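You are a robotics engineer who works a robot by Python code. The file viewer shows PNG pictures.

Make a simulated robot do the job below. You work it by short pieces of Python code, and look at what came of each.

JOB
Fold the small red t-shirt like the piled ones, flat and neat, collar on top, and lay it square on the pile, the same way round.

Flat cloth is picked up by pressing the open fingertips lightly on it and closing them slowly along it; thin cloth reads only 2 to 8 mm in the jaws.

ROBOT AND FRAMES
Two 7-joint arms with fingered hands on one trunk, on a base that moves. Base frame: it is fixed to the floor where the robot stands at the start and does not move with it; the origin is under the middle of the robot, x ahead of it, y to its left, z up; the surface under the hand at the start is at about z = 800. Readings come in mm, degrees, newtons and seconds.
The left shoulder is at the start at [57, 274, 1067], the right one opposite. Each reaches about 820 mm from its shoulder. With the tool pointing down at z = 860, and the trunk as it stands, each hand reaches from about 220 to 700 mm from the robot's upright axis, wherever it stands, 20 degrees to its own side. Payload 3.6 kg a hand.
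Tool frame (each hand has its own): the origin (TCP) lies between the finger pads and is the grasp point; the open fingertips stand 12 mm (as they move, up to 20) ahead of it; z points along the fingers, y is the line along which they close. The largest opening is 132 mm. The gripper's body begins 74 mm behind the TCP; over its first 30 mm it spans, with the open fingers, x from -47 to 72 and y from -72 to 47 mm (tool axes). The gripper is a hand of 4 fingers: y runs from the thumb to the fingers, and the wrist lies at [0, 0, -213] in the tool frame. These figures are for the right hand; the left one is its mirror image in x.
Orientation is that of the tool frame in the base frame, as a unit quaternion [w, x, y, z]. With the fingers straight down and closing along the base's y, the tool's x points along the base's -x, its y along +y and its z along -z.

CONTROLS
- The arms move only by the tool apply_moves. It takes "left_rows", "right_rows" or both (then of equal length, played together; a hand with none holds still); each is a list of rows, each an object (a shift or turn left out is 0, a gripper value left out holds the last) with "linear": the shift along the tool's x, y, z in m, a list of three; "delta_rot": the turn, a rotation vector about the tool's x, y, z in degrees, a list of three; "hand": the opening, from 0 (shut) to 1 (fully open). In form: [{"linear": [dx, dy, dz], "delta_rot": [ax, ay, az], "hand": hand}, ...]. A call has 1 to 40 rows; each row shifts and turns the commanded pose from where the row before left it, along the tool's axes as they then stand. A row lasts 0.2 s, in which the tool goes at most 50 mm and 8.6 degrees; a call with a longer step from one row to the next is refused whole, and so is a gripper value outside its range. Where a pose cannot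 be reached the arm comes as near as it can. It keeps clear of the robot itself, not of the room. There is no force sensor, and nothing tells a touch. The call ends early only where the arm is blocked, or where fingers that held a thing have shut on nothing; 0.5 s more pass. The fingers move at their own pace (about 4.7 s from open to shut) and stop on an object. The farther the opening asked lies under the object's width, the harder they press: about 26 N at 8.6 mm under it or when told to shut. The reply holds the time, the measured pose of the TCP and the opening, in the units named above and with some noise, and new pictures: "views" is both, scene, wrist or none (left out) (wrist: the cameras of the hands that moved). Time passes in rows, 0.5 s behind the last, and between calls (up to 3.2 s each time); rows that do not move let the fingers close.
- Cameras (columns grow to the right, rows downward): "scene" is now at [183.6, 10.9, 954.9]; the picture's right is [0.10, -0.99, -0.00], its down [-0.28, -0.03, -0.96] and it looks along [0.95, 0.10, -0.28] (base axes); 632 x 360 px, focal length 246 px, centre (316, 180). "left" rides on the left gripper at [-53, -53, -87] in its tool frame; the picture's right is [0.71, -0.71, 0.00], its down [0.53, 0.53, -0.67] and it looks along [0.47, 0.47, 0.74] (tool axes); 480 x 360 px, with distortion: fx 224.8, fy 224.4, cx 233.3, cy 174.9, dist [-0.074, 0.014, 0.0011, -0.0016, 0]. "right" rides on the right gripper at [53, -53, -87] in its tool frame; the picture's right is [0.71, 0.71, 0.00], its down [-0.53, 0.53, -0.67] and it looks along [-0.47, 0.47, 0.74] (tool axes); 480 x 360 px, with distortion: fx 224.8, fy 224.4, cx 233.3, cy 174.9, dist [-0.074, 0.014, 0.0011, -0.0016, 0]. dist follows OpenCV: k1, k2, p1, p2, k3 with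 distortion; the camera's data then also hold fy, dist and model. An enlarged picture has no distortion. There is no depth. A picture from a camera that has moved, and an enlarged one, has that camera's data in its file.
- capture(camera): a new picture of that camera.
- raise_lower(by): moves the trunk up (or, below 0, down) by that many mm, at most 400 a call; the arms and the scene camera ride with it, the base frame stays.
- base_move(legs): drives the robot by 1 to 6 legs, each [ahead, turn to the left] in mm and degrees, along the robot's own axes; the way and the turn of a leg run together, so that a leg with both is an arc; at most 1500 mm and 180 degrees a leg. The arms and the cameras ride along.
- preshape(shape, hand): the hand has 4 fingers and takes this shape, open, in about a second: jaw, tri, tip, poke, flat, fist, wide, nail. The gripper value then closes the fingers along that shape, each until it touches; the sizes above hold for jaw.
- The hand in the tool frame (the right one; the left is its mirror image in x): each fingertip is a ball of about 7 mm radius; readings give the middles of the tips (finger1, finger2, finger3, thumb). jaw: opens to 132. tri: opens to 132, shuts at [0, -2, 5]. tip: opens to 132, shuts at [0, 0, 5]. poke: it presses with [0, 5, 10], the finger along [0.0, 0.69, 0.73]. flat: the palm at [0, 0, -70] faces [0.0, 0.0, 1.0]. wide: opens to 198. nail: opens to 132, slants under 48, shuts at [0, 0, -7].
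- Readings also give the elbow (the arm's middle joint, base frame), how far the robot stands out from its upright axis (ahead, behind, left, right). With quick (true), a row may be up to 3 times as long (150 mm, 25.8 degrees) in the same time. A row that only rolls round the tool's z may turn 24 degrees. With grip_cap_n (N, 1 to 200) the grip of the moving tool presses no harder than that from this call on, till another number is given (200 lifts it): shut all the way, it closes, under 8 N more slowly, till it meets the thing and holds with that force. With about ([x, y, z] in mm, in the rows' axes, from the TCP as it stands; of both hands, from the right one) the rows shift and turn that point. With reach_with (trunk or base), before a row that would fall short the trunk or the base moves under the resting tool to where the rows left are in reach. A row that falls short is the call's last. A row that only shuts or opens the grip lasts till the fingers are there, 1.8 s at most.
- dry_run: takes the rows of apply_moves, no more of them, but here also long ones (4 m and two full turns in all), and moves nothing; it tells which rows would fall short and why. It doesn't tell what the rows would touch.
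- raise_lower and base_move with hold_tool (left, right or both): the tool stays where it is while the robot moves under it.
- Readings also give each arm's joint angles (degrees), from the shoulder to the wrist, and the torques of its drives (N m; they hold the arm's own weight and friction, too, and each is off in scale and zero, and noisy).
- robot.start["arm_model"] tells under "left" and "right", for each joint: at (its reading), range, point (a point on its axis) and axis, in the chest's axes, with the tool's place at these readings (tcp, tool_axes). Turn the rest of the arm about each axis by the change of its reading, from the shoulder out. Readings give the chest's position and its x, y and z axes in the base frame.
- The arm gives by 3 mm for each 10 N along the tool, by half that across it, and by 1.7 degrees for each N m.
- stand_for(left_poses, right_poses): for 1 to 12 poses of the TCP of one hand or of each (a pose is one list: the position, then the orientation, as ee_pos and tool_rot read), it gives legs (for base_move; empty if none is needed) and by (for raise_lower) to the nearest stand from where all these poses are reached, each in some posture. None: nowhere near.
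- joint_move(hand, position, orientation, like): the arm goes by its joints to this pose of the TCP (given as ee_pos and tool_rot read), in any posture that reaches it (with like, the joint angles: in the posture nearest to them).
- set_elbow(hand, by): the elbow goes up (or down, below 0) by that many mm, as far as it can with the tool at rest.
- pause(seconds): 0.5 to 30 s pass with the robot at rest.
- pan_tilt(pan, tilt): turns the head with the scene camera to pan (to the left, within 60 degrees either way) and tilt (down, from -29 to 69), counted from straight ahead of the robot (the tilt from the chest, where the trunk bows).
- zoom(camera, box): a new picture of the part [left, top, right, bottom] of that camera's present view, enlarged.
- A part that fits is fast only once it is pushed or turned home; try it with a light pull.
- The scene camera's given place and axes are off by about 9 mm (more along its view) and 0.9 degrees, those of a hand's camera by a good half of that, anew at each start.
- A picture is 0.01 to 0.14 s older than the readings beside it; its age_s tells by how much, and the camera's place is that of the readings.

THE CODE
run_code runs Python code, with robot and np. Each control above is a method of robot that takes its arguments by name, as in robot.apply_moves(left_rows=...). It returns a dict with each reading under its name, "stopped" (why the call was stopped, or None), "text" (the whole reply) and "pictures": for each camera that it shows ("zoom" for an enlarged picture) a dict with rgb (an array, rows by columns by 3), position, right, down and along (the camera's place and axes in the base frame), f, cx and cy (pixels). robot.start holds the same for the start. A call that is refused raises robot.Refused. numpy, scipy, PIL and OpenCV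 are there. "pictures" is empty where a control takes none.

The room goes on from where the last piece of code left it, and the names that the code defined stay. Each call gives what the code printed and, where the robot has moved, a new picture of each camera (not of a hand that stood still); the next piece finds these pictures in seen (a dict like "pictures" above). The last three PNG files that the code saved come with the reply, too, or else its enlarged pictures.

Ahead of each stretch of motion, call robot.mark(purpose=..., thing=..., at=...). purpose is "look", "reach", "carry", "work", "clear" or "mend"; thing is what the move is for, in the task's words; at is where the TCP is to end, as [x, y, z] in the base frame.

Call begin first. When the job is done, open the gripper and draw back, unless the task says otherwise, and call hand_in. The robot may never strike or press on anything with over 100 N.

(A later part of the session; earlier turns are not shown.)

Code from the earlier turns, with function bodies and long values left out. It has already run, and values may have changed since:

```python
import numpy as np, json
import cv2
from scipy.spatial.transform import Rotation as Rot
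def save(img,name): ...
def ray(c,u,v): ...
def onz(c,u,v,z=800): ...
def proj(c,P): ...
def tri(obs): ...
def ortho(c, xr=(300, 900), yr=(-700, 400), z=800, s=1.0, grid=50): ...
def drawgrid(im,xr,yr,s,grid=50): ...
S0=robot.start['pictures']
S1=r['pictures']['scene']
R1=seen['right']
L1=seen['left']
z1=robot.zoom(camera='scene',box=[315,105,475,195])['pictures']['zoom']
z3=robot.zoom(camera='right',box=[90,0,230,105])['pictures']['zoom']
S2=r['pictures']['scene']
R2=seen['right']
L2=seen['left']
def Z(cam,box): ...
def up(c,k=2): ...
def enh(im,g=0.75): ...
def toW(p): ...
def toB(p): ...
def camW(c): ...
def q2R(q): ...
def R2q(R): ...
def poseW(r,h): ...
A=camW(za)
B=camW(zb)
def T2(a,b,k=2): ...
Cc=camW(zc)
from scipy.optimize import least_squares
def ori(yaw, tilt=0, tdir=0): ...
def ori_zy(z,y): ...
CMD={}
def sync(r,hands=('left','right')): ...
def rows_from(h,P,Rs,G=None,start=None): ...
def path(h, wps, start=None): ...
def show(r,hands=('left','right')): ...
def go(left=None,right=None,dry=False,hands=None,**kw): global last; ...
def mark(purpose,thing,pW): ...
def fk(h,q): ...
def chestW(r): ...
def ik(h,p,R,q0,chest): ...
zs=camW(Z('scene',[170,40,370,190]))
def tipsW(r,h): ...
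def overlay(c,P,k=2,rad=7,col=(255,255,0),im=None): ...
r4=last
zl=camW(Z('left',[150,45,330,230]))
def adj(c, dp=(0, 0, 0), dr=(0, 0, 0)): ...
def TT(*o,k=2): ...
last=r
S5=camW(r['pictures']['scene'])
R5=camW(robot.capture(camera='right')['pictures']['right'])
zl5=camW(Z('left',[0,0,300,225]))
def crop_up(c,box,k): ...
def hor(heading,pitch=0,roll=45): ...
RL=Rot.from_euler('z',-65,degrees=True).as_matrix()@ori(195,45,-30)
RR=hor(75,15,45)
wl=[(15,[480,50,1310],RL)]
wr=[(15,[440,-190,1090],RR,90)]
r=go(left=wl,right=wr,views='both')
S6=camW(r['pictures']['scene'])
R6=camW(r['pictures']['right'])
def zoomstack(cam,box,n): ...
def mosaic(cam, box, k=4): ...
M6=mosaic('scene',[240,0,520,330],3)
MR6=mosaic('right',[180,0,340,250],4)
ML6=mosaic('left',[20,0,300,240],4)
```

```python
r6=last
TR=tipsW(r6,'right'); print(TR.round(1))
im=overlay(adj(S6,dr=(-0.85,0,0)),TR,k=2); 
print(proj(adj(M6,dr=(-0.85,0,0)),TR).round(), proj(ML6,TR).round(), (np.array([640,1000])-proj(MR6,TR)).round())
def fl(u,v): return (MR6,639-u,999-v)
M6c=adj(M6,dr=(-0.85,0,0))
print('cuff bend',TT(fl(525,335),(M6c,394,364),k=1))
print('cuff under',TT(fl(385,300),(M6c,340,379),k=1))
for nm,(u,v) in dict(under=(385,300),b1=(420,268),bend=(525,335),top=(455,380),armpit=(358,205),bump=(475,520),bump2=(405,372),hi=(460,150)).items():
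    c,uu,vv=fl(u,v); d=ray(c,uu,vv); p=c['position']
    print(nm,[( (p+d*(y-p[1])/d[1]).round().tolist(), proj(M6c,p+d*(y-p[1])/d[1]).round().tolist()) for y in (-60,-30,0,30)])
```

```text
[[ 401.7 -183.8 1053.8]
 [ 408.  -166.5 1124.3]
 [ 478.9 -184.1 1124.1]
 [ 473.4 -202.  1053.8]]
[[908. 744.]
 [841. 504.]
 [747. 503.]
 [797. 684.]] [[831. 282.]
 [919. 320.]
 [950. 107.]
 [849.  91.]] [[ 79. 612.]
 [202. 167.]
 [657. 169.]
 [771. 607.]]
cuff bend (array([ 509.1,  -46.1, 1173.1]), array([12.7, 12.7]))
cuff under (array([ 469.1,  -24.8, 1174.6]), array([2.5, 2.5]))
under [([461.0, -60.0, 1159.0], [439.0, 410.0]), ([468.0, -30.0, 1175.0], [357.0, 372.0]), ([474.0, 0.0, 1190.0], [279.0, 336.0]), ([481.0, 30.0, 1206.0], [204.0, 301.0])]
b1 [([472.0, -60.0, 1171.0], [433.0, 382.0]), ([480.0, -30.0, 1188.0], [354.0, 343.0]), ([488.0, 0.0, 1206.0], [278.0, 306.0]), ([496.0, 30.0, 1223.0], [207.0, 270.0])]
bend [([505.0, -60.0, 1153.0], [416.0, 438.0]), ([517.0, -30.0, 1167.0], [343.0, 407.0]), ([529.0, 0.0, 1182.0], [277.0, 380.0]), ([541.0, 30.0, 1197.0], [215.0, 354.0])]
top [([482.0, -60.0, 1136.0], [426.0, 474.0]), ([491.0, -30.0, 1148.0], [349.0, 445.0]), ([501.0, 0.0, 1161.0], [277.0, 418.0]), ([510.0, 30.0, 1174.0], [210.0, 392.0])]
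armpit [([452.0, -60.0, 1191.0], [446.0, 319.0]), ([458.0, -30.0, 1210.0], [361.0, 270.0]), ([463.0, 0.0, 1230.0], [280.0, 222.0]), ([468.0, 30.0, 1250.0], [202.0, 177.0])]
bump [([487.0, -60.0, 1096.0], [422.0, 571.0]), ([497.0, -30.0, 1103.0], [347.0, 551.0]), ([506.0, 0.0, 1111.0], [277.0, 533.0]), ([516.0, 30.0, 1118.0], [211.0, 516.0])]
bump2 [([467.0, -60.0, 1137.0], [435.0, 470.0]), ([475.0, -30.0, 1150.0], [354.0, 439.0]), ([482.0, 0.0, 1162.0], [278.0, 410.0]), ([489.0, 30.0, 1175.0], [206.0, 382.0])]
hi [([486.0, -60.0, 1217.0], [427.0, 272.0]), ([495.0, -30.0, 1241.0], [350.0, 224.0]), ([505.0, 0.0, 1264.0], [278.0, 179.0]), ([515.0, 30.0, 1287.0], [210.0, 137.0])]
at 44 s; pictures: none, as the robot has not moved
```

```python
r0=robot.start
W0={k:camW(v) for k,v in S0.items()}
S1w,S2w,R1w,R2w,L2w,L1w=[camW(c) for c in (S1,S2,R1,R2,L2,L1)]
z1w,z3w=camW(z1),camW(z3)
tip_obs=[] # (camname, cam, u, v, P, sigma_mm, handkey)
def addtips(name,c,r,h,uv,k=1,key=None,sig=1.2):
    T=tipsW(r,h); pr=proj(c,T)
    for u,v in uv:
        i=np.argmin(np.linalg.norm(pr-np.array([u,v])/k,axis=1)); tip_obs.append((name,c,u/k,v/k,T[i],sig,key))
addtips('left',W0['left'],r0,'left',[(88,46),(383,46),(155,224),(315,224)])
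addtips('right',W0['right'],r0,'right',[(90,69),(345,67),(153,225),(299,224)])
addtips('left',zl,r4,'left',[(245,280),(292,578),(622,582),(675,268)],2)
addtips('right',R6,r6,'right',[(276,203),(610,198),(338,422),(565,420)],2)
addtips('scene',zs,r4,'left',[(219,260),(385,281),(442,157)],2,'l4')
addtips('scene',M6,r6,'right',[(748,526),(796,713)],1,'r6')
addtips('scene',S6,r6,'right',[(541,260),(520,172)],1,'r6')
addtips('left',ML6,r6,'right',[(935,318),(964,83),(862,75)],1,'r6',sig=3)
pts=[
 [('scene',z1w,97,131),('right',z3w,322,274),('scene',Cc,90,145)],
 [('scene',z1w,330,296),('right',z3w,410,58),('scene',Cc,400,299)],
 [('scene',z1w,375,53),('right',z3w,60,88),('scene',Cc,282.5,34)],
 [('scene',z1w,510,122),('scene',Cc,433.5,91.5)],
 [('scene',z1w,550,160),('scene',Cc,495,131)],
 [('scene',A,244,23.5),('right',B,196.5,320),('left',zl,378.5,215.5),('scene',zs,285.5,114)],
 [('scene',A,511,301.5),('right',B,293,31),('scene',zs,474,298)],
 [('scene',A,542,255),('right',B,236,25),('scene',zs,497,270)],
 [('scene',A,77.5,180),('right',B,318.5,345),('left',zl,134,23.5),('scene',zs,165.5,220.5)],
 [('scene',A,106.5,248.5),('right',B,345.5,307.5),('left',zl,96.5,91),('scene',zs,182.5,265)],
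 [('scene',A,194,134),('right',B,310,296),('left',zl,192.5,246.5),('scene',zs,248.5,165)],
 [('right',MR6,639-525,999-335),('scene',M6,394,364)],
]
names=['scene','left','right']
def unpack(x): return {n:(x[6*i:6*i+3],x[6*i+3:6*i+6]) for i,n in enumerate(names)},{'l4':x[18:21],'r6':x[21:24]}
def perp(c,u,v,P):
    d=ray(c,u,v); q=P-c['position']; e=q-d*(q@d); return np.array([e@c['right'],e@c['down']])
def resid(x):
    cal,ho=unpack(x); out=[]
    for n,c,u,v,P,sig,key in tip_obs:
        out+=list(perp(adj(c,*cal[n]),u,v,P+(ho[key] if key else 0))/sig)
    for ob in pts:
        o=[(adj(c,*cal[n]),u,v) for n,c,u,v in ob]; P,_=tri(o)
        for c,u,v in o: out+=list(perp(c,u,v,P)/3.)
    for n in names:
        s=1 if n=='scene' else 0.55
        out+=list(cal[n][0]/(7*s))+list(cal[n][1]/(0.7*s))
    out+=list(x[18:24]/2.5)
    return np.array(out)
sol=least_squares(resid,np.zeros(24),loss='soft_l1',diff_step=None,x_scale=1.0)
CAL,ho=unpack(sol.x)
for n in names: print(n,CAL[n][0].round(1),CAL[n][1].round(2))
print(ho); print(np.round(resid(sol.x),1))
def cc(c,name): return adj(camW(c),*CAL[name])
for ob in pts:
    P,e=tri([(cc(c,n),u,v) for n,c,u,v in ob]); print(P.round(),np.round(e,1))
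```

```text
scene [4.2 0.2 5.9] [-0.33 -0.13 -1.81]
left [0.  1.5 9.8] [ 0.12 -0.4  -0.22]
right [ 3.2 -0.8 -0.2] [0.   0.61 0.37]
{'l4': array([-1.2818056 , -0.32878691, -1.21308578]), 'r6': array([-0.20186065,  0.92132304,  0.32979199])}
[ 0.1 -0.3 -0.1 -0.2  0.7 -0.6 -0.2 -0.5 -0.4 -0.   0.9  0.6 -0.5 -0.2
 -0.3 -0.7 -1.   0.2 -0.2  0.1  0.   0.6  0.8  0.7  0.   0.2  1.   0.5
 -0.2 -0.9 -0.5 -0.5  0.7 -0.6 -0.5 -0.4 -0.3  0.8 -0.  -0.5 -0.2 -0.5
  0.6 -0.7  0.5  2.8 -1.1 -1.  -0.4  0.3 -0.7 -0.1  0.1 -0.2 -0.1  0.1
  0.   0.4  0.1 -0.6  0.1 -0.2 -0.3  0.4 -0.4 -0.1 -0.1 -0.1  0.2  0.1
  0.  -0.1 -0.   0.1 -0.   0.1  0.  -0.1  0.7  0.3  0.3  1.5 -0.2  0.1
  0.4  0.3 -0.1 -0.  -0.  -0.3 -0.2 -0.1  0.1 -0.2  0.  -0.2 -0.3  0.1
 -0.3  0.7  1.2  0.4  2.2  0.7 -0.3  0.6 -0.3 -0.4  0.1 -0.6 -0.2 -0.4
  0.3 -0.2  0.1 -0.7 -0.   0.1  0.5  0.7 -0.6  1.4  0.7  4.7 -1.7  4.2
  0.6  0.   0.8 -0.5 -0.2 -2.6  0.   0.4  2.6  0.3 -1.  -0.6  0.8 -0.2
 -0.1  0.   1.6  1.  -0.5 -0.1 -0.5 -0.1  0.4  0.1]
[ 470. -321.  857.] [0.8 0.5 1.1]
[ 316. -394.  858.] [1.7 0.9 1.5]
[ 535. -523.  856.] [1.2 0.6 0.7]
[ 449. -571.  853.] [0.4 0.4]
[ 401. -563.  858.] [0.3 0.3]
[ 600. -101.  874.] [2.4 4.6 0.7 1.8]
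[ 431. -181.  810.] [0.4 0.9 0.6]
[ 454. -208.  809.] [0.6 0.6 0.9]
[564.  -0. 823.] [2.2 3.8 7.2 2. ]
[532.  -8. 808.] [1.6 2.  1.4 1. ]
[529. -60. 870.] [2.1 0.3 2.7 4.5]
[ 503.  -44. 1174.] [14.4 14.4]
at 44 s; pictures: none, as the robot has not moved
```

```python
pts=pts[:-1]
sol=least_squares(resid,sol.x,loss='soft_l1'); CAL,ho=unpack(sol.x)
for n in names: print(n,CAL[n][0].round(1),CAL[n][1].round(2))
RR=hor(112,5,45)
pg=np.array([515,-18,1197.]); ppre=pg-RR[:,2]*75
mark('reach','red t-shirt sleeve',pg)
w=[(8,ppre,RR,70)]
r=go(right=w,dry=True)
if 'every row is in reach' in r['text']:
    r=go(right=w,views='both')
    MR7=mosaic('right',[130,20,350,260],4)
    save(enh(MR7['rgb'][::-1,::-1]),'a.png')
    M7=mosaic('scene',[300,20,458,200],4); save(enh(M7['rgb']),'b.png')
```

```text
scene [ 4.3 -0.5  5.3] [-0.34 -0.09 -1.85]
left [-0.1  1.5  9.9] [ 0.09 -0.31 -0.18]
right [ 3.3 -0.9 -0.2] [0.03 0.56 0.38]
right 8 rows, max step 23.1 mm 4.8 deg
every row is in reach
right fingertips at the last pose, as now bent (base frame): [[666.0, -54.0, 1167.0], [666.0, -49.0, 1240.0], [737.0, -33.0, 1240.0], [738.0, -39.0, 1167.0]]
right 8 rows, max step 23.1 mm 4.8 deg
t 45.8 stopped None
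right p [ 542.2  -87.3 1203.6] err [-0.8  0.   0.1] z [-0.38  0.92 -0.08] y [-0.67 -0.21  0.71] w 69.5 q [79.0, 34.0, -45.0, 43.0, -27.0, 93.0, 57.0] elb [ 345. -355. 1176.]
chest [ 3.00e+00 -1.00e+00  1.18e+03]
at 48 s; pictures: scene, right, a.png, b.png
```

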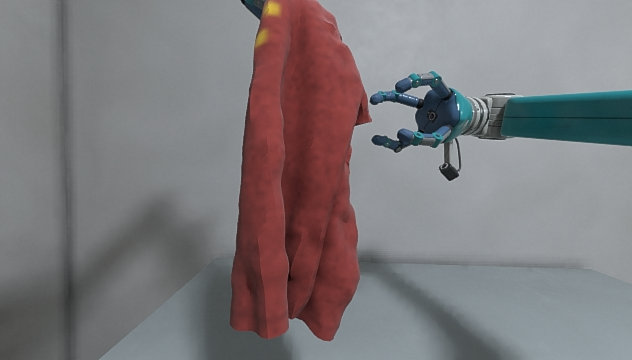

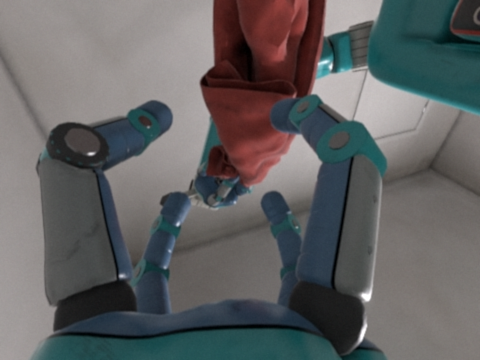

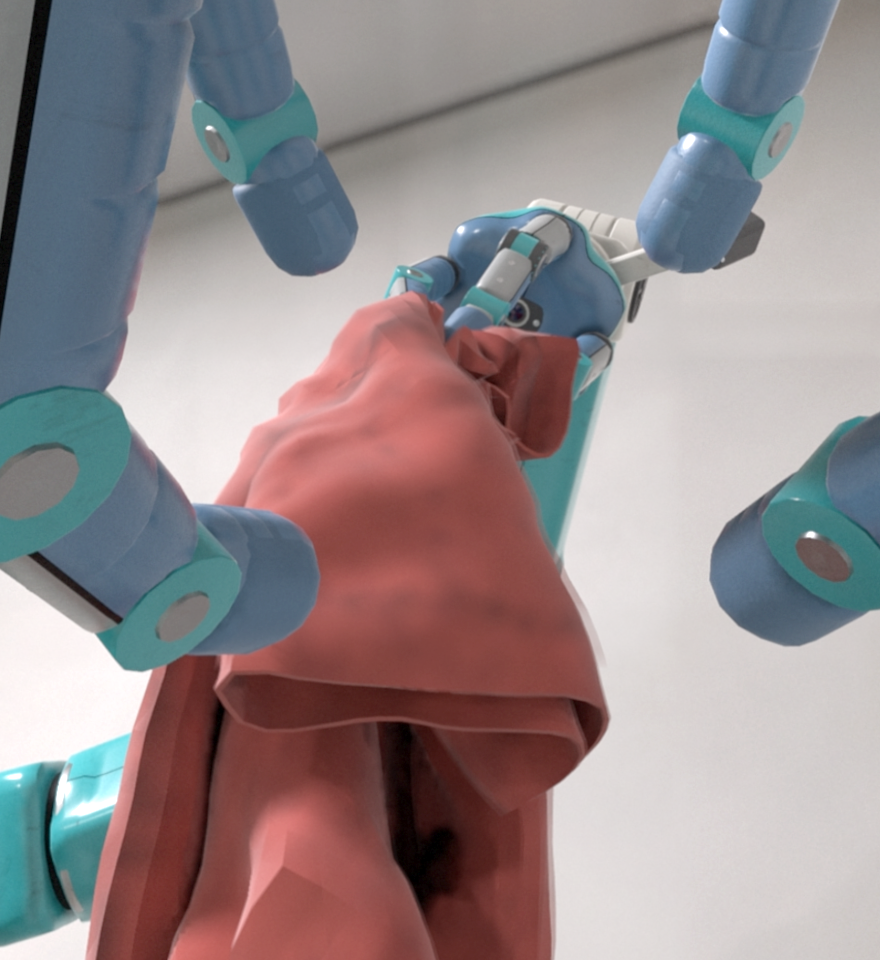

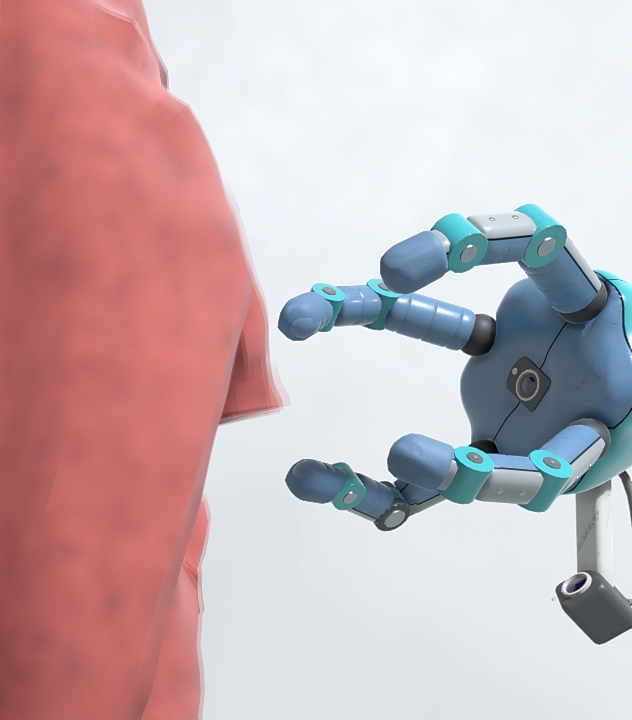

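```python
r7=last
a6=cc(MR6,'right');a7=cc(MR7,'right');H7,W7=MR7['rgb'].shape[:2]
f6=lambda u,v:(a6,639-u,999-v); f7=lambda u,v:(a7,W7-1-u,H7-1-v)
print('bend',TT(f6(526,337),f7(608,718),k=1))
print('top',TT(f6(455,380),f7(505,812),k=1))
print('b1',TT(f6(420,266),f7(232,672),(cc(M7,'scene'),288,405),k=1))
print('under',TT(f6(385,300),f7(240,722),k=1))
print('bump2',TT(f6(405,372),f7(287,865),k=1))
print('silh',TT(f6(492,225),f7(520,470),k=1),TT(f6(512,290),f7(565,590),k=1))
print(proj(cc(M7,'scene'),tipsW(r7,'right')).round())
```

```text
bend (array([ 525.8,   10. , 1183.2]), array([0.6, 0.6]))
top (array([ 499.6,   21.1, 1168.6]), array([0.7, 0.7]))
b1 (array([ 471.5,  -44. , 1181.9]), array([2.6, 2.4, 2.1]))
under (array([ 462.6,  -23. , 1178.8]), array([2.1, 2.1]))
bump2 (array([ 471.3,  -15.3, 1155.7]), array([1.5, 1.5]))
silh (array([ 512.7,    5.1, 1234.8]), array([4., 4.])) (array([ 520.5,    8.7, 1206.6]), array([3., 3.]))
[[417. 458.]
 [412. 277.]
 [313. 322.]
 [317. 480.]]
at 48 s; pictures: none, as the robot has not moved
```

```python
RL=Rot.from_euler('z',-120,degrees=True).as_matrix()@ori(195,35,-30)
RR=hor(122,8,45)
wl=[(10,[450,55,1275],RL)]; wr=[(10,[490,-85,1195],RR,60)]
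r=go(left=wl,right=wr,dry=True)
if 'every row is in reach' in r['text']:
    r=go(left=wl,right=wr,views='both')
    r=robot.pause(seconds=1.0); last=r
    MR8=mosaic('right',[130,20,350,260],3)
    save(enh(MR8['rgb'][::-1,::-1]),'a.png')
    M8=mosaic('scene',[250,20,458,240],3); save(enh(M8['rgb']),'b.png')
```

```text
left 10 rows, max step 4.6 mm 5.6 deg
right 10 rows, max step 5.4 mm 1.0 deg
every row is in reach
left fingertips at the last pose, as now bent (base frame): [[639.0, 103.0, 1267.0], [638.0, 116.0, 1266.0], [627.0, 111.0, 1273.0], [634.0, 105.0, 1272.0]]
right fingertips at the last pose, as now bent (base frame): [[623.0, -47.0, 1166.0], [621.0, -40.0, 1224.0], [675.0, -19.0, 1223.0], [678.0, -26.0, 1165.0]]
left 10 rows, max step 4.6 mm 5.6 deg
right 10 rows, max step 5.4 mm 1.0 deg
t 52.5 stopped None
left p [ 449.3   55.  1276. ] err [-0.7 -0.   1. ] z [-0.49 -0.29 -0.82] y [ 0.15  0.9  -0.41] w 0.0 q [127.0, 26.0, -115.0, 36.0, -5.0, 115.0, -65.0] elb [ 300.  239. 1382.]
right p [ 488.8  -85.  1195.5] err [-1.2  0.   0.5] z [-0.52  0.84 -0.14] y [-0.65 -0.29  0.7 ] w 60.5 q [76.0, 37.0, -46.0, 56.0, -26.0, 95.0, 59.0] elb [ 339. -376. 1166.]
chest [ 3.000e+00 -1.000e+00  1.181e+03]
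at 54 s; pictures: scene, right, left, a.png, b.png
```

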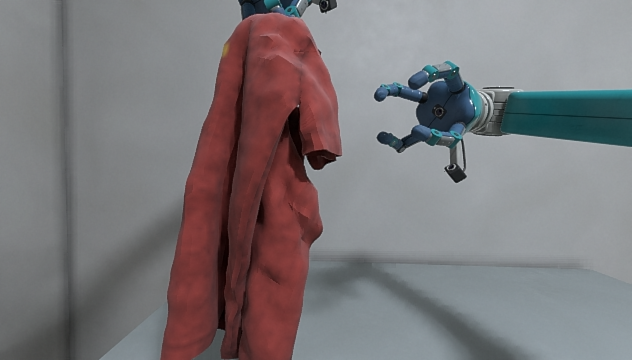

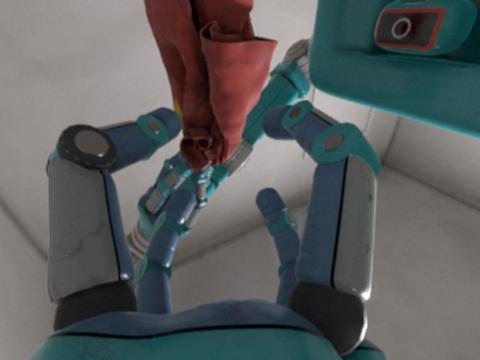

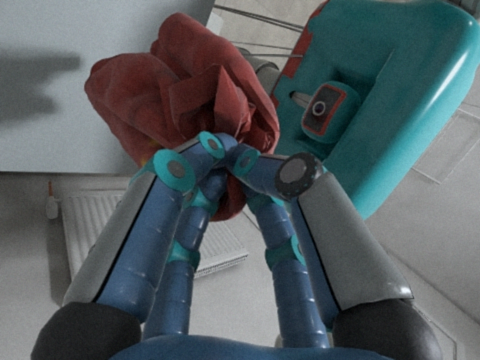

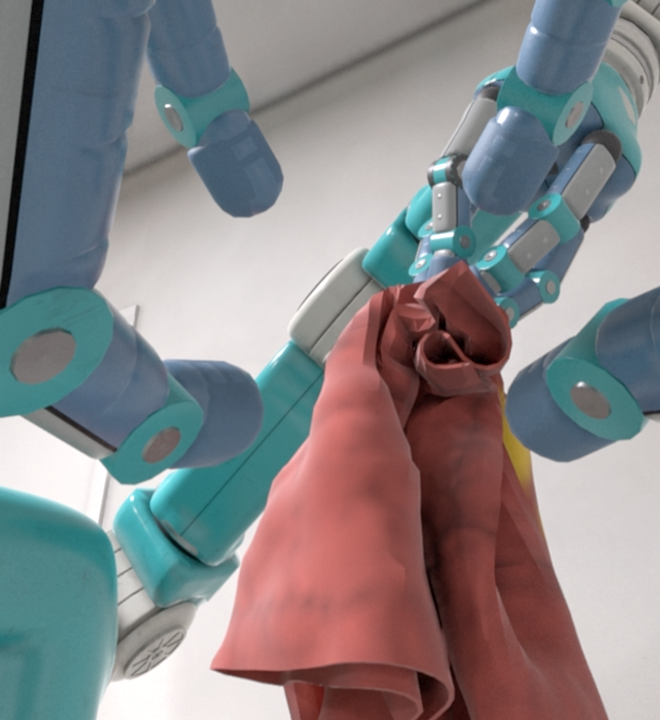

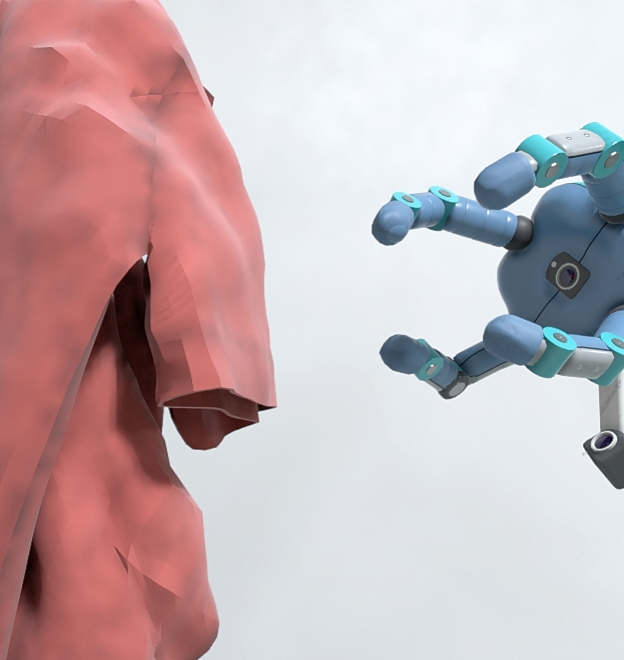

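```python
a8=cc(MR8,'right');H8,W8=MR8['rgb'].shape[:2]; s8=cc(M8,'scene')
f8=lambda u,v:(a8,W8-1-u,H8-1-v)
print('b1',TT(f8(213,668),(s8,220,389),k=1))
print('bend',TT(f8(448,682),(s8,276,407),k=1))
# silhouette curve matching
def curve_match(c1,pl1,c2,pl2,n=40):
    def dens(pl):
        pl=np.array(pl,float);t=np.r_[0,np.cumsum(np.linalg.norm(np.diff(pl,axis=0),axis=1))]
        tt=np.linspace(0,t[-1],n);return np.stack([np.interp(tt,t,pl[:,0]),np.interp(tt,t,pl[:,1])],1)
    out=[]
    for u,v in pl1:
        best=min((tri([(c1,u,v),(c2,uu,vv)]) for uu,vv in dens(pl2)),key=lambda z:z[1][0]); out.append((best[0].round(),round(best[1][0],1)))
    return out
print(curve_match(s8,[(276,407),(270,340),(263,260),(243,190),(218,120),(190,60)],a8,[f8(u,v)[1:] for u,v in [(448,682),(425,590),(415,480),(400,425),(380,370),(385,300)]]))
print(proj(s8,tipsW(last,'right')).round())
MRb=mosaic('right',[130,0,350,200],3); save(enh(MRb['rgb'][::-1,::-1]),'a.png')
```

```text
b1 (array([ 377.8,    5.9, 1141.8]), array([0.7, 0.7]))
bend (array([ 462. ,  -12.7, 1139.3]), array([2.5, 2.5]))
[(array([ 461.,  -13., 1142.]), 0.3), (array([ 456.,  -10., 1166.]), 0.0), (array([ 451.,   -6., 1193.]), 0.5), (array([ 442.,    2., 1214.]), 0.3), (array([ 436.,   11., 1236.]), 0.2), (array([ 432.,   21., 1253.]), 0.2)]
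[[503. 339.]
 [498. 198.]
 [399. 232.]
 [404. 355.]]
at 54 s; pictures: a.png
```

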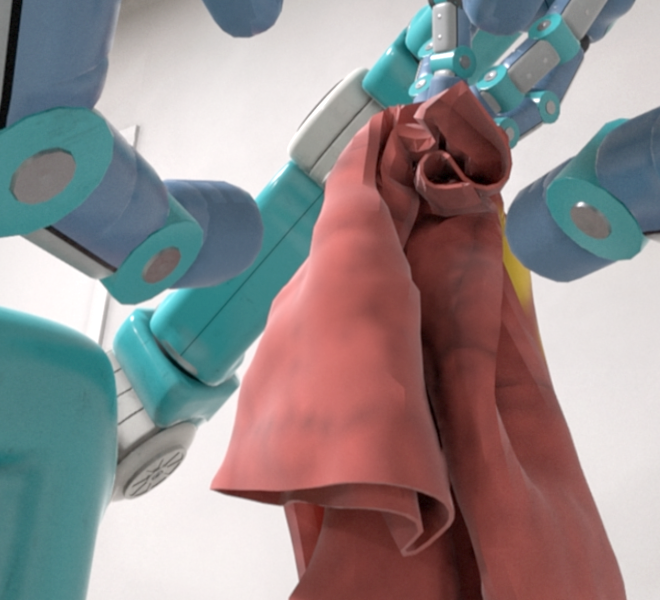

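```python
RR=hor(127,12,45)
pg=np.array([443,3,1196.])
mark('reach','red t-shirt shoulder',pg)
w=[(3,pg-RR[:,2]*45,RR,52),(3,pg,None)]
r=go(right=w,dry=True)
if 'every row is in reach' in r['text']:
    r=go(right=w,views='both')
    save(enh(up(Z('right',[130,60,350,225]))[::-1,::-1]),'a.png')
    save(enh(up(Z('scene',[230,30,440,180]))),'b.png')
```

```text
right 6 rows, max step 21.4 mm 2.1 deg
every row is in reach
right fingertips at the last pose, as now bent (base frame): [[598.0, 46.0, 1171.0], [593.0, 55.0, 1221.0], [639.0, 78.0, 1221.0], [644.0, 69.0, 1170.0]]
right 6 rows, max step 21.4 mm 2.1 deg
t 55.3 stopped None
right p [ 441.8    2.9 1196.7] err [-1.2 -0.1  0.7] z [-0.59  0.78 -0.21] y [-0.65 -0.31  0.69] w 51.2 q [79.0, 31.0, -49.0, 65.0, -30.0, 86.0, 63.0] elb [ 348. -340. 1170.]
chest [ 4.000e+00 -1.000e+00  1.181e+03]
at 56 s; pictures: scene, right, a.png, b.png
```

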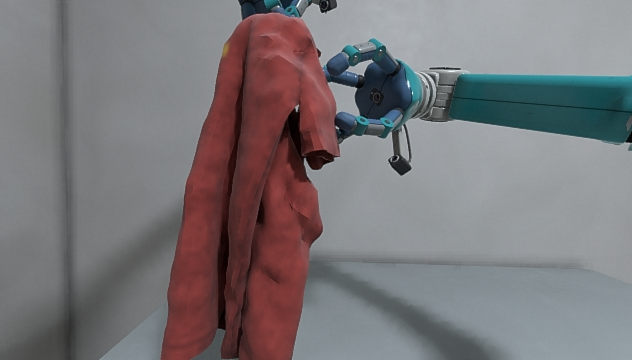

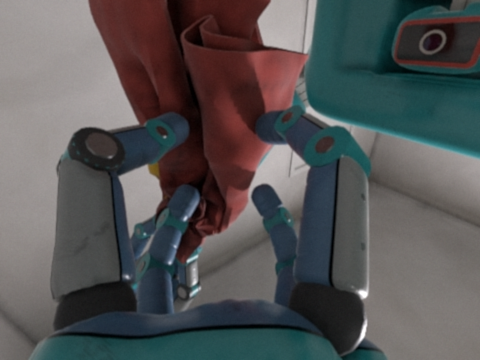

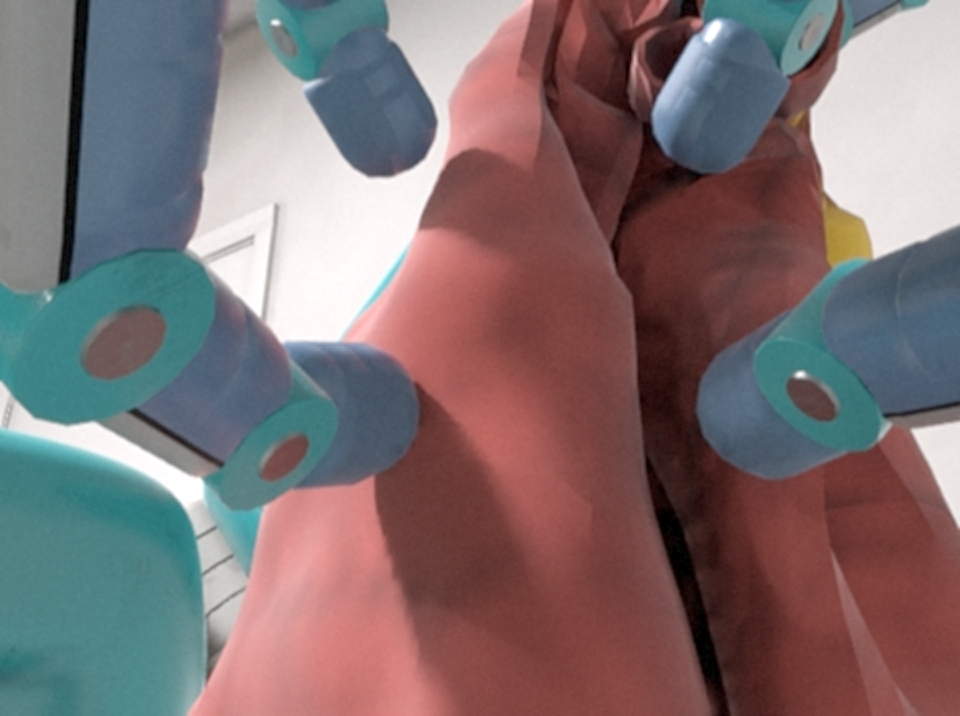

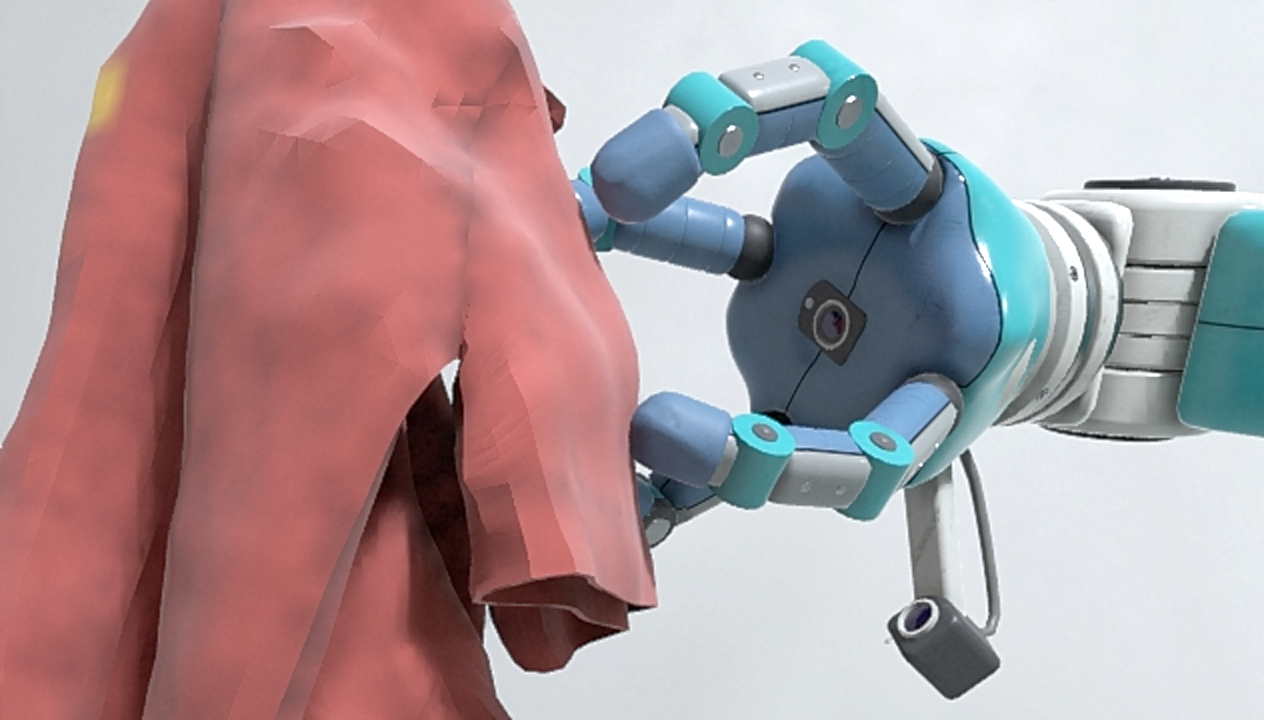

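```python
pg2=pg+RR[:,2]*8
r=go(right=[(2,pg2,None,40),(1,None,None,0),(1,None,None,0),(1,None,None)],views='both')
print(r['right_fingertips'])
save(enh(up(Z('right',[130,60,350,225]))[::-1,::-1]),'a.png')
save(enh(up(Z('scene',[230,30,440,180]))),'b.png')
```

```text
right 5 rows, max step 5.7 mm 0.0 deg
t 58.9 stopped None
right p [ 436.6    8.2 1195.2] err [-1.7 -1.   0.9] z [-0.59  0.78 -0.21] y [-0.65 -0.31  0.69] w 0.0 q [79.0, 31.0, -49.0, 66.0, -30.0, 85.0, 63.0] elb [ 348. -339. 1168.]
chest [ 4.000e+00 -1.000e+00  1.181e+03]
[[6.8, 0.0, 8.8], [0.2, 6.7, 8.3], [-9.6, -0.4, 6.5], [-0.3, -9.7, 6.2]]
at 59 s; pictures: scene, right, a.png, b.png
```

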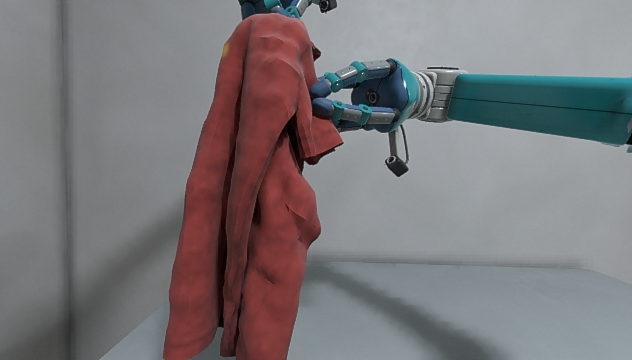

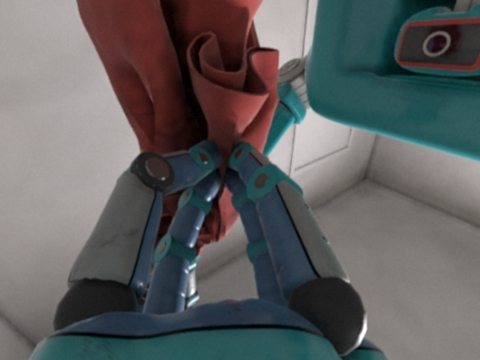

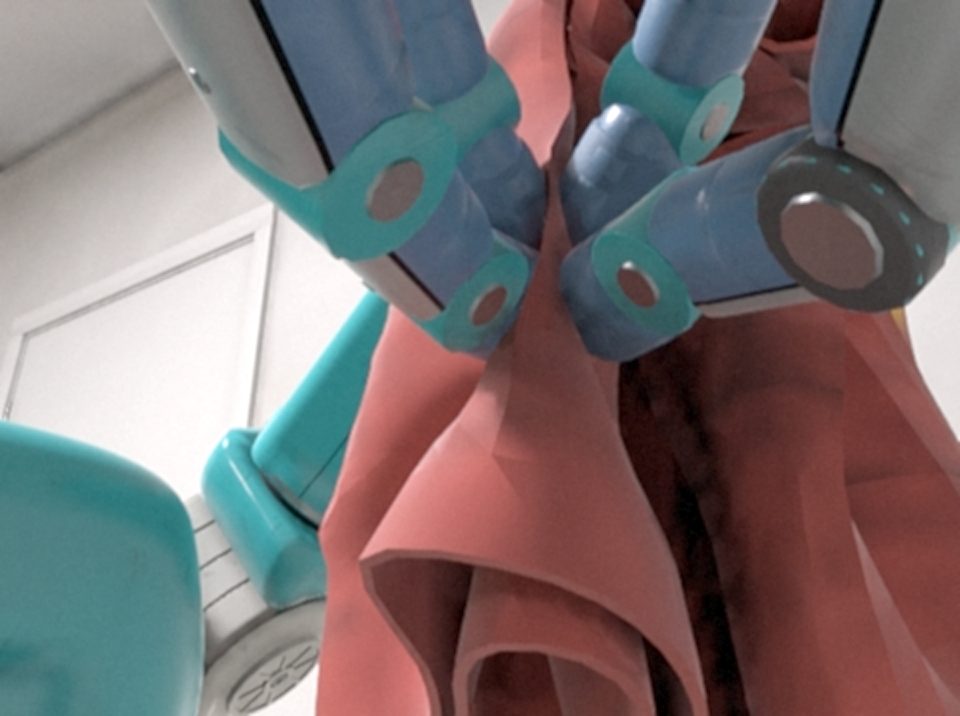

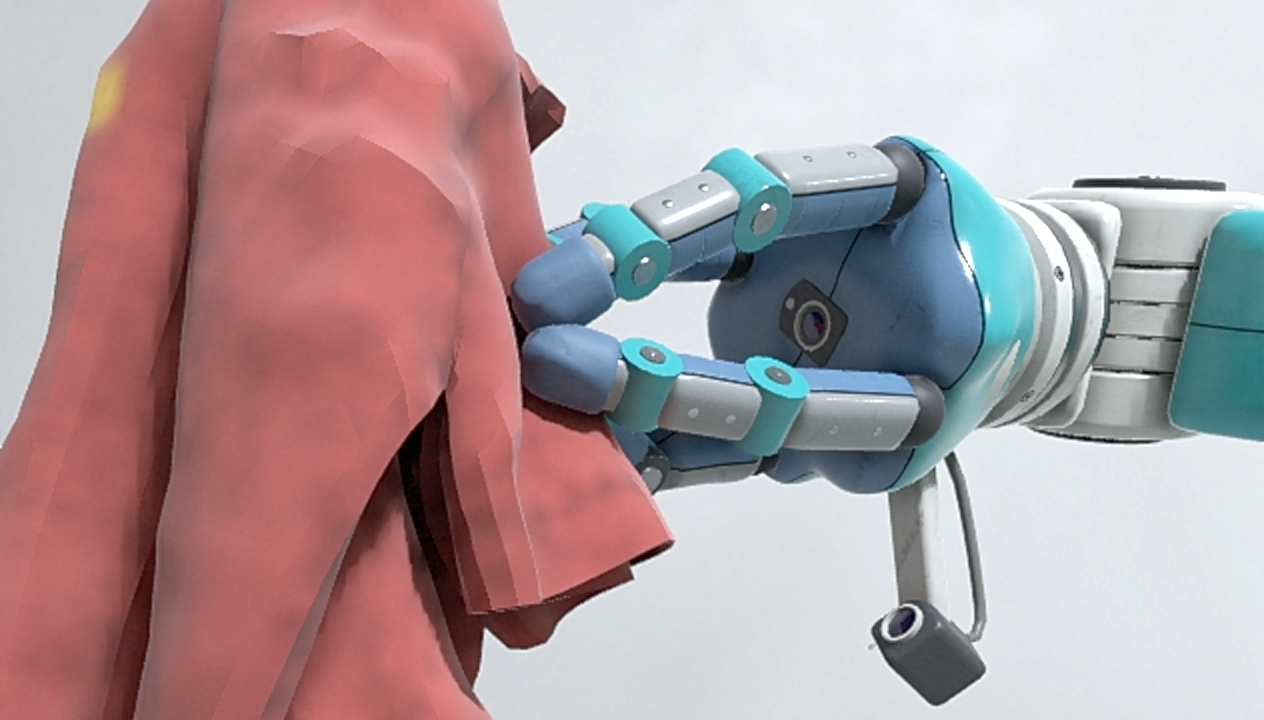

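```python
pL,RLc=CMD['left']
mark('work','red t-shirt: hand over',[450,-35,1255])
wr=[(6,[450,-30,1250],hor(112,40,45))]
wl=[(6,pL+[0,5,-10],None)]
r=go(left=wl,right=wr,dry=True)
if 'every row is in reach' in r['text']:
    r=go(left=wl,right=wr,views='scene')
    save(enh(up(r['pictures']['scene'])),'a.png')
```

```text
left 6 rows, max step 1.9 mm 0.0 deg
right 6 rows, max step 11.5 mm 5.3 deg
every row is in reach
left fingertips at the last pose, as now bent (base frame): [[640.0, 108.0, 1257.0], [639.0, 121.0, 1256.0], [628.0, 115.0, 1263.0], [636.0, 110.0, 1263.0]]
right fingertips at the last pose, as now bent (base frame): [[616.0, 26.0, 1241.0], [615.0, 32.0, 1249.0], [627.0, 35.0, 1252.0], [628.0, 25.0, 1242.0]]
left 6 rows, max step 1.9 mm 0.0 deg
right 6 rows, max step 11.5 mm 5.3 deg
t 60.7 stopped None
left p [ 449.3   59.8 1264.9] err [-0.7 -0.2 -0.1] z [-0.49 -0.29 -0.82] y [ 0.15  0.9  -0.4 ] w 0.0 q [126.0, 27.0, -115.0, 40.0, -6.0, 112.0, -66.0] elb [ 301.  249. 1383.]
right p [ 449.4  -30.9 1251.4] err [-0.6 -0.9  1.4] z [-0.29  0.71 -0.64] y [-0.82  0.16  0.55] w 0.0 q [96.0, 44.0, -56.0, 75.0, -42.0, 82.0, 83.0] elb [ 329. -379. 1276.]
chest [ 3.000e+00 -1.000e+00  1.181e+03]
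at 61 s; pictures: scene, right, left, a.png
```

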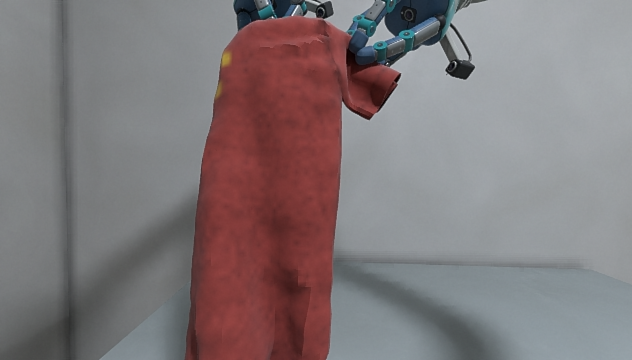

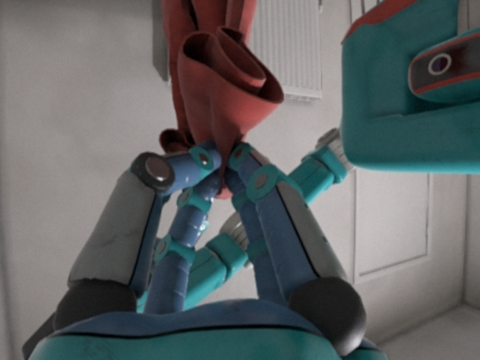

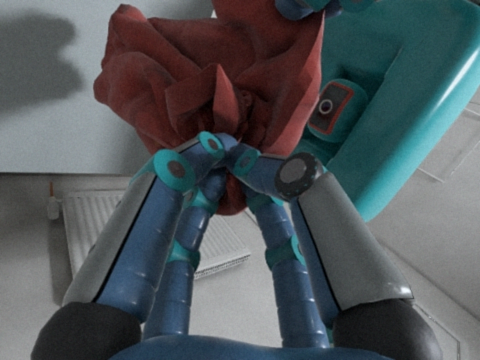

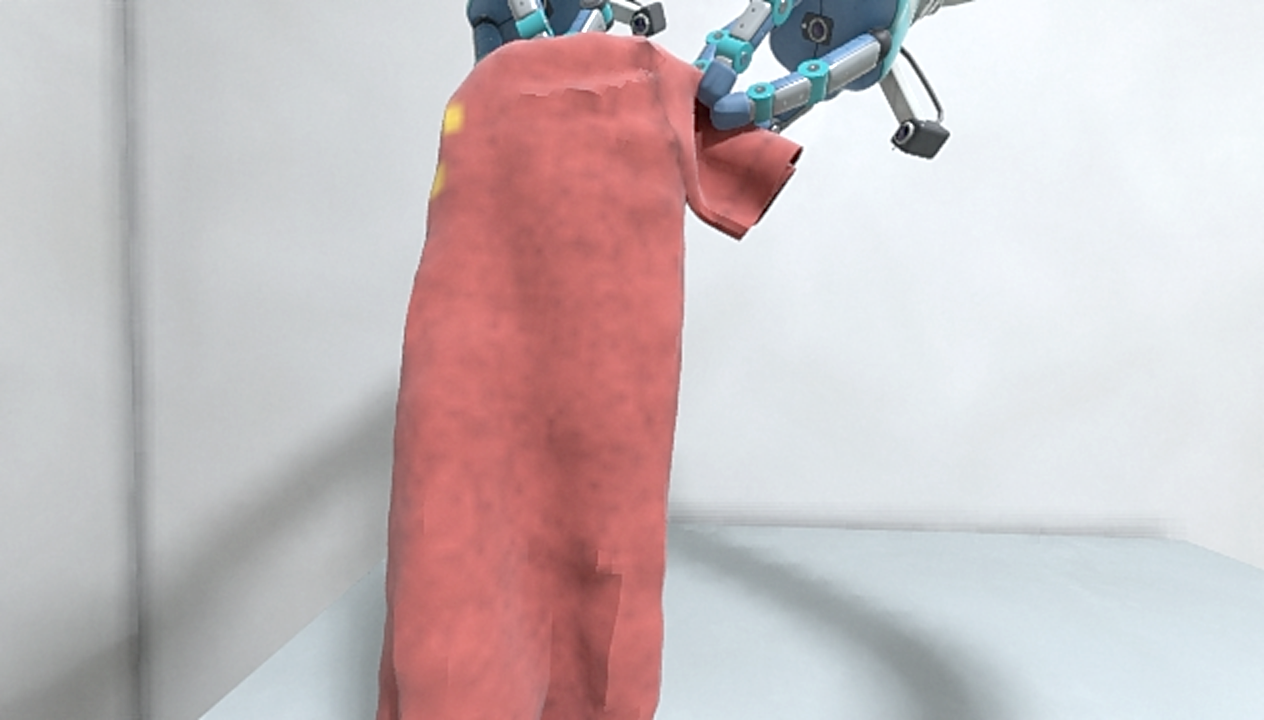

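```python
pL,RLc=CMD['left']
mark('clear','red t-shirt',[430,190,1290])
wl=[(1,None,None,45),(1,None,None,60),(3,pL+[10,35,35],None),(6,[430,190,1290],ori(110,25,-110))]
wr=[(1,None,None),(1,None,None),(3,[450,-45,1262],hor(108,48,45)),(6,[450,-70,1315],hor(95,65,45))]
r=go(left=wl,right=wr,dry=True)
if 'every row is in reach' in r['text']:
    r=go(left=wl,right=wr,views='both')
    save(enh(up(r['pictures']['scene'])),'a.png')
```

```text
left 11 rows, max step 22.4 mm 6.2 deg
right 11 rows, max step 12.1 mm 3.6 deg
left hand would fall short: row 4, 5 (row 4: joint 6 at its end (1 is at the shoulder); short by 17.0 mm and 1.0 degrees; another posture of the arm reaches the last pose; with reach_with the robot looks for a place from which the rows are in reach)
left fingertips at the last pose, as now bent (base frame): [[647.0, 242.0, 1282.0], [639.0, 252.0, 1282.0], [633.0, 240.0, 1286.0], [642.0, 241.0, 1288.0]]
right fingertips at the last pose, as now bent (base frame): [[610.0, -16.0, 1305.0], [611.0, -8.0, 1311.0], [623.0, -7.0, 1312.0], [621.0, -20.0, 1308.0]]
at 61 s; pictures: scene
```

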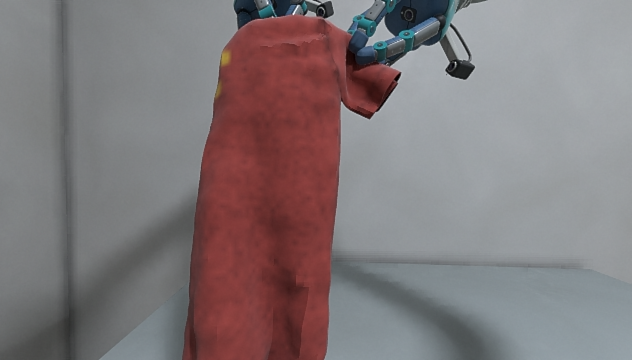

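```python
wl=[(1,None,None,45),(1,None,None,60),(3,pL+[5,45,15],ori(88,30,-130)),(6,[440,200,1250],ori(125,35,-85))]
r=go(left=wl,right=wr,dry=True)
if 'every row is in reach' in r['text']:
    r=go(left=wl,right=wr,views='both')
    save(enh(up(r['pictures']['scene'])),'a.png')
```

```text
left 11 rows, max step 19.9 mm 6.5 deg
right 11 rows, max step 12.1 mm 3.6 deg
every row is in reach
left fingertips at the last pose, as now bent (base frame): [[660.0, 250.0, 1243.0], [649.0, 257.0, 1240.0], [646.0, 245.0, 1247.0], [655.0, 248.0, 1248.0]]
right fingertips at the last pose, as now bent (base frame): [[610.0, -16.0, 1305.0], [611.0, -8.0, 1311.0], [623.0, -7.0, 1312.0], [621.0, -20.0, 1308.0]]
left 11 rows, max step 19.9 mm 6.5 deg
right 11 rows, max step 12.1 mm 3.6 deg
t 66.4 stopped None
left p [ 439.1  200.5 1250.5] err [-0.9  0.5  0.5] z [ 0.05 -0.57 -0.82] y [-0.56  0.66 -0.5 ] w 60.0 q [140.0, 74.0, -123.0, 96.0, -21.0, 67.0, -27.0] elb [ 176.  466. 1418.]
right p [ 449.   -70.1 1316. ] err [-1.  -0.1  1. ] z [-0.04  0.42 -0.91] y [-0.76  0.58  0.31] w 0.0 q [116.0, 46.0, -66.0, 70.0, -51.0, 96.0, 102.0] elb [ 297. -356. 1371.]
chest [   3.   -0. 1181.]
at 66 s; pictures: scene, right, left, a.png
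```

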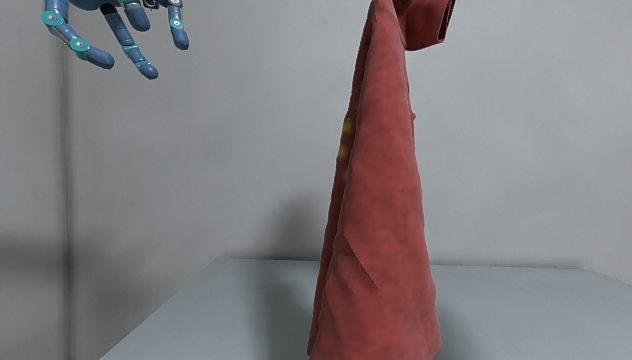

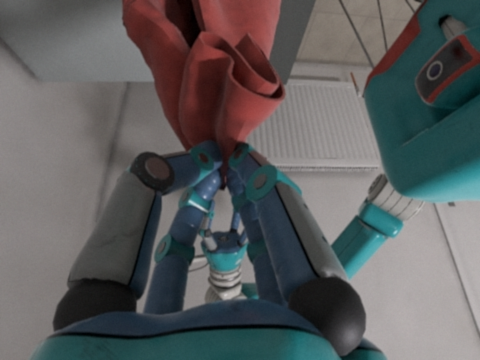

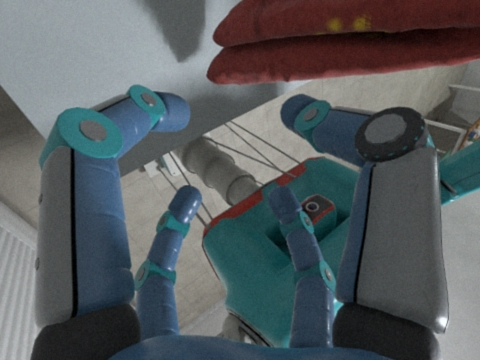

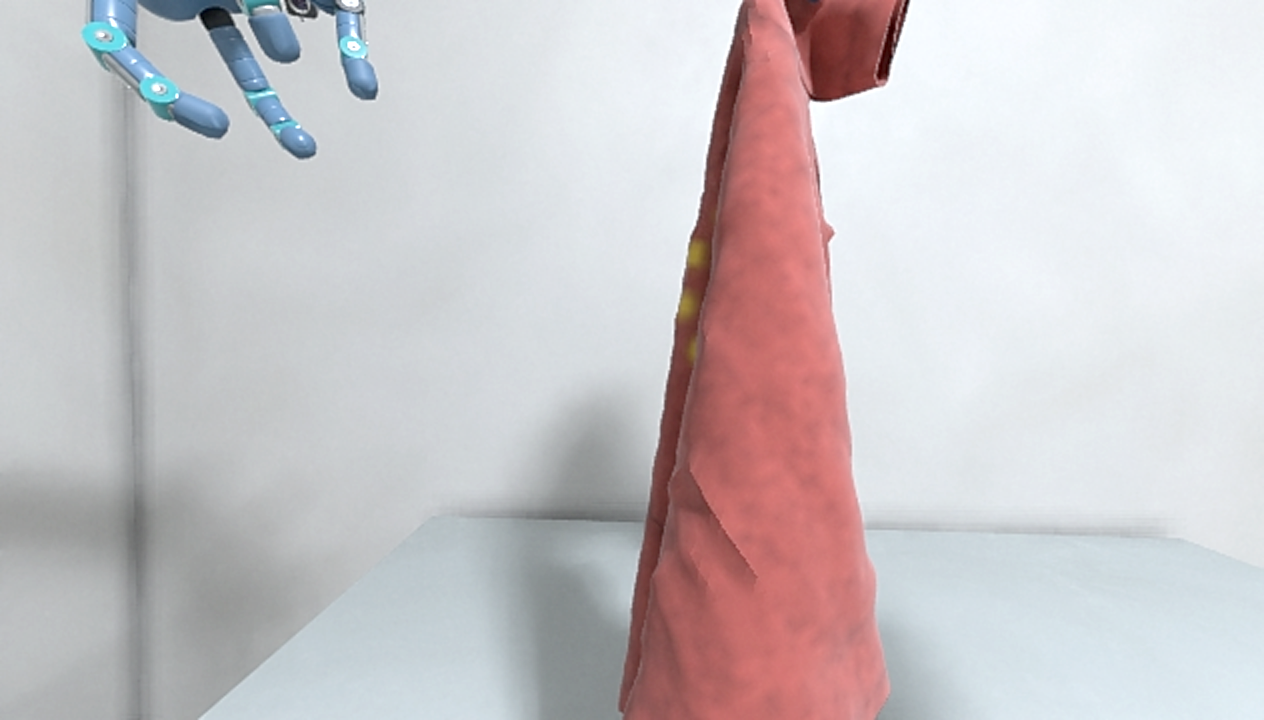

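```python
pR,RRc=CMD['right']
RR2=RRc@Rot.from_euler('z',-110,degrees=True).as_matrix()
RL=hor(-75,15,135)
mark('reach','red t-shirt: other shoulder',[430,140,1070])
wl=[(16,[430,140,1070],RL,70)]; wr=[(16,[460,-60,1315],RR2)]
r=go(left=wl,right=wr,dry=True)
if 'every row is in reach' in r['text']:
    r=go(left=wl,right=wr,views='both')
    r=robot.pan_tilt(pan=-3,tilt=8); last=r
    M9=mosaic('scene',[210,0,430,360],2.8); save(enh(M9['rgb']),'a.png')
    save(enh(up(robot.capture(camera='left')['pictures']['left']))[::-1,::-1],'b.png')
```

```text
left 16 rows, max step 11.9 mm 7.2 deg
right 16 rows, max step 0.9 mm 6.9 deg
every row is in reach
left fingertips at the last pose, as now bent (base frame): [[607.0, 194.0, 1044.0], [608.0, 181.0, 1095.0], [660.0, 185.0, 1095.0], [659.0, 199.0, 1044.0]]
right fingertips at the last pose, as now bent (base frame): [[633.0, -8.0, 1307.0], [623.0, -10.0, 1306.0], [618.0, 0.0, 1312.0], [631.0, 1.0, 1314.0]]
left 16 rows, max step 11.9 mm 7.2 deg
right 16 rows, max step 0.9 mm 6.9 deg
t 70.9 stopped None
left p [ 430.2  139.7 1071.4] err [ 0.2 -0.3  1.4] z [ 0.25 -0.93 -0.26] y [-0.64 -0.36  0.68] w 69.4 q [94.0, 79.0, -112.0, 121.0, 41.0, 24.0, -2.0] elb [ 214.  527. 1278.]
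right p [ 459.1  -60.6 1316.5] err [-0.9 -0.6  1.5] z [-0.04  0.42 -0.91] y [-0.35 -0.86 -0.38] w 0.0 q [109.0, 39.0, -50.0, 65.0, -64.0, 104.0, -5.0] elb [ 320. -332. 1340.]
chest [ 4.00e+00 -1.00e+00  1.18e+03]
at 74 s; pictures: scene, right, left, a.png, b.png
```

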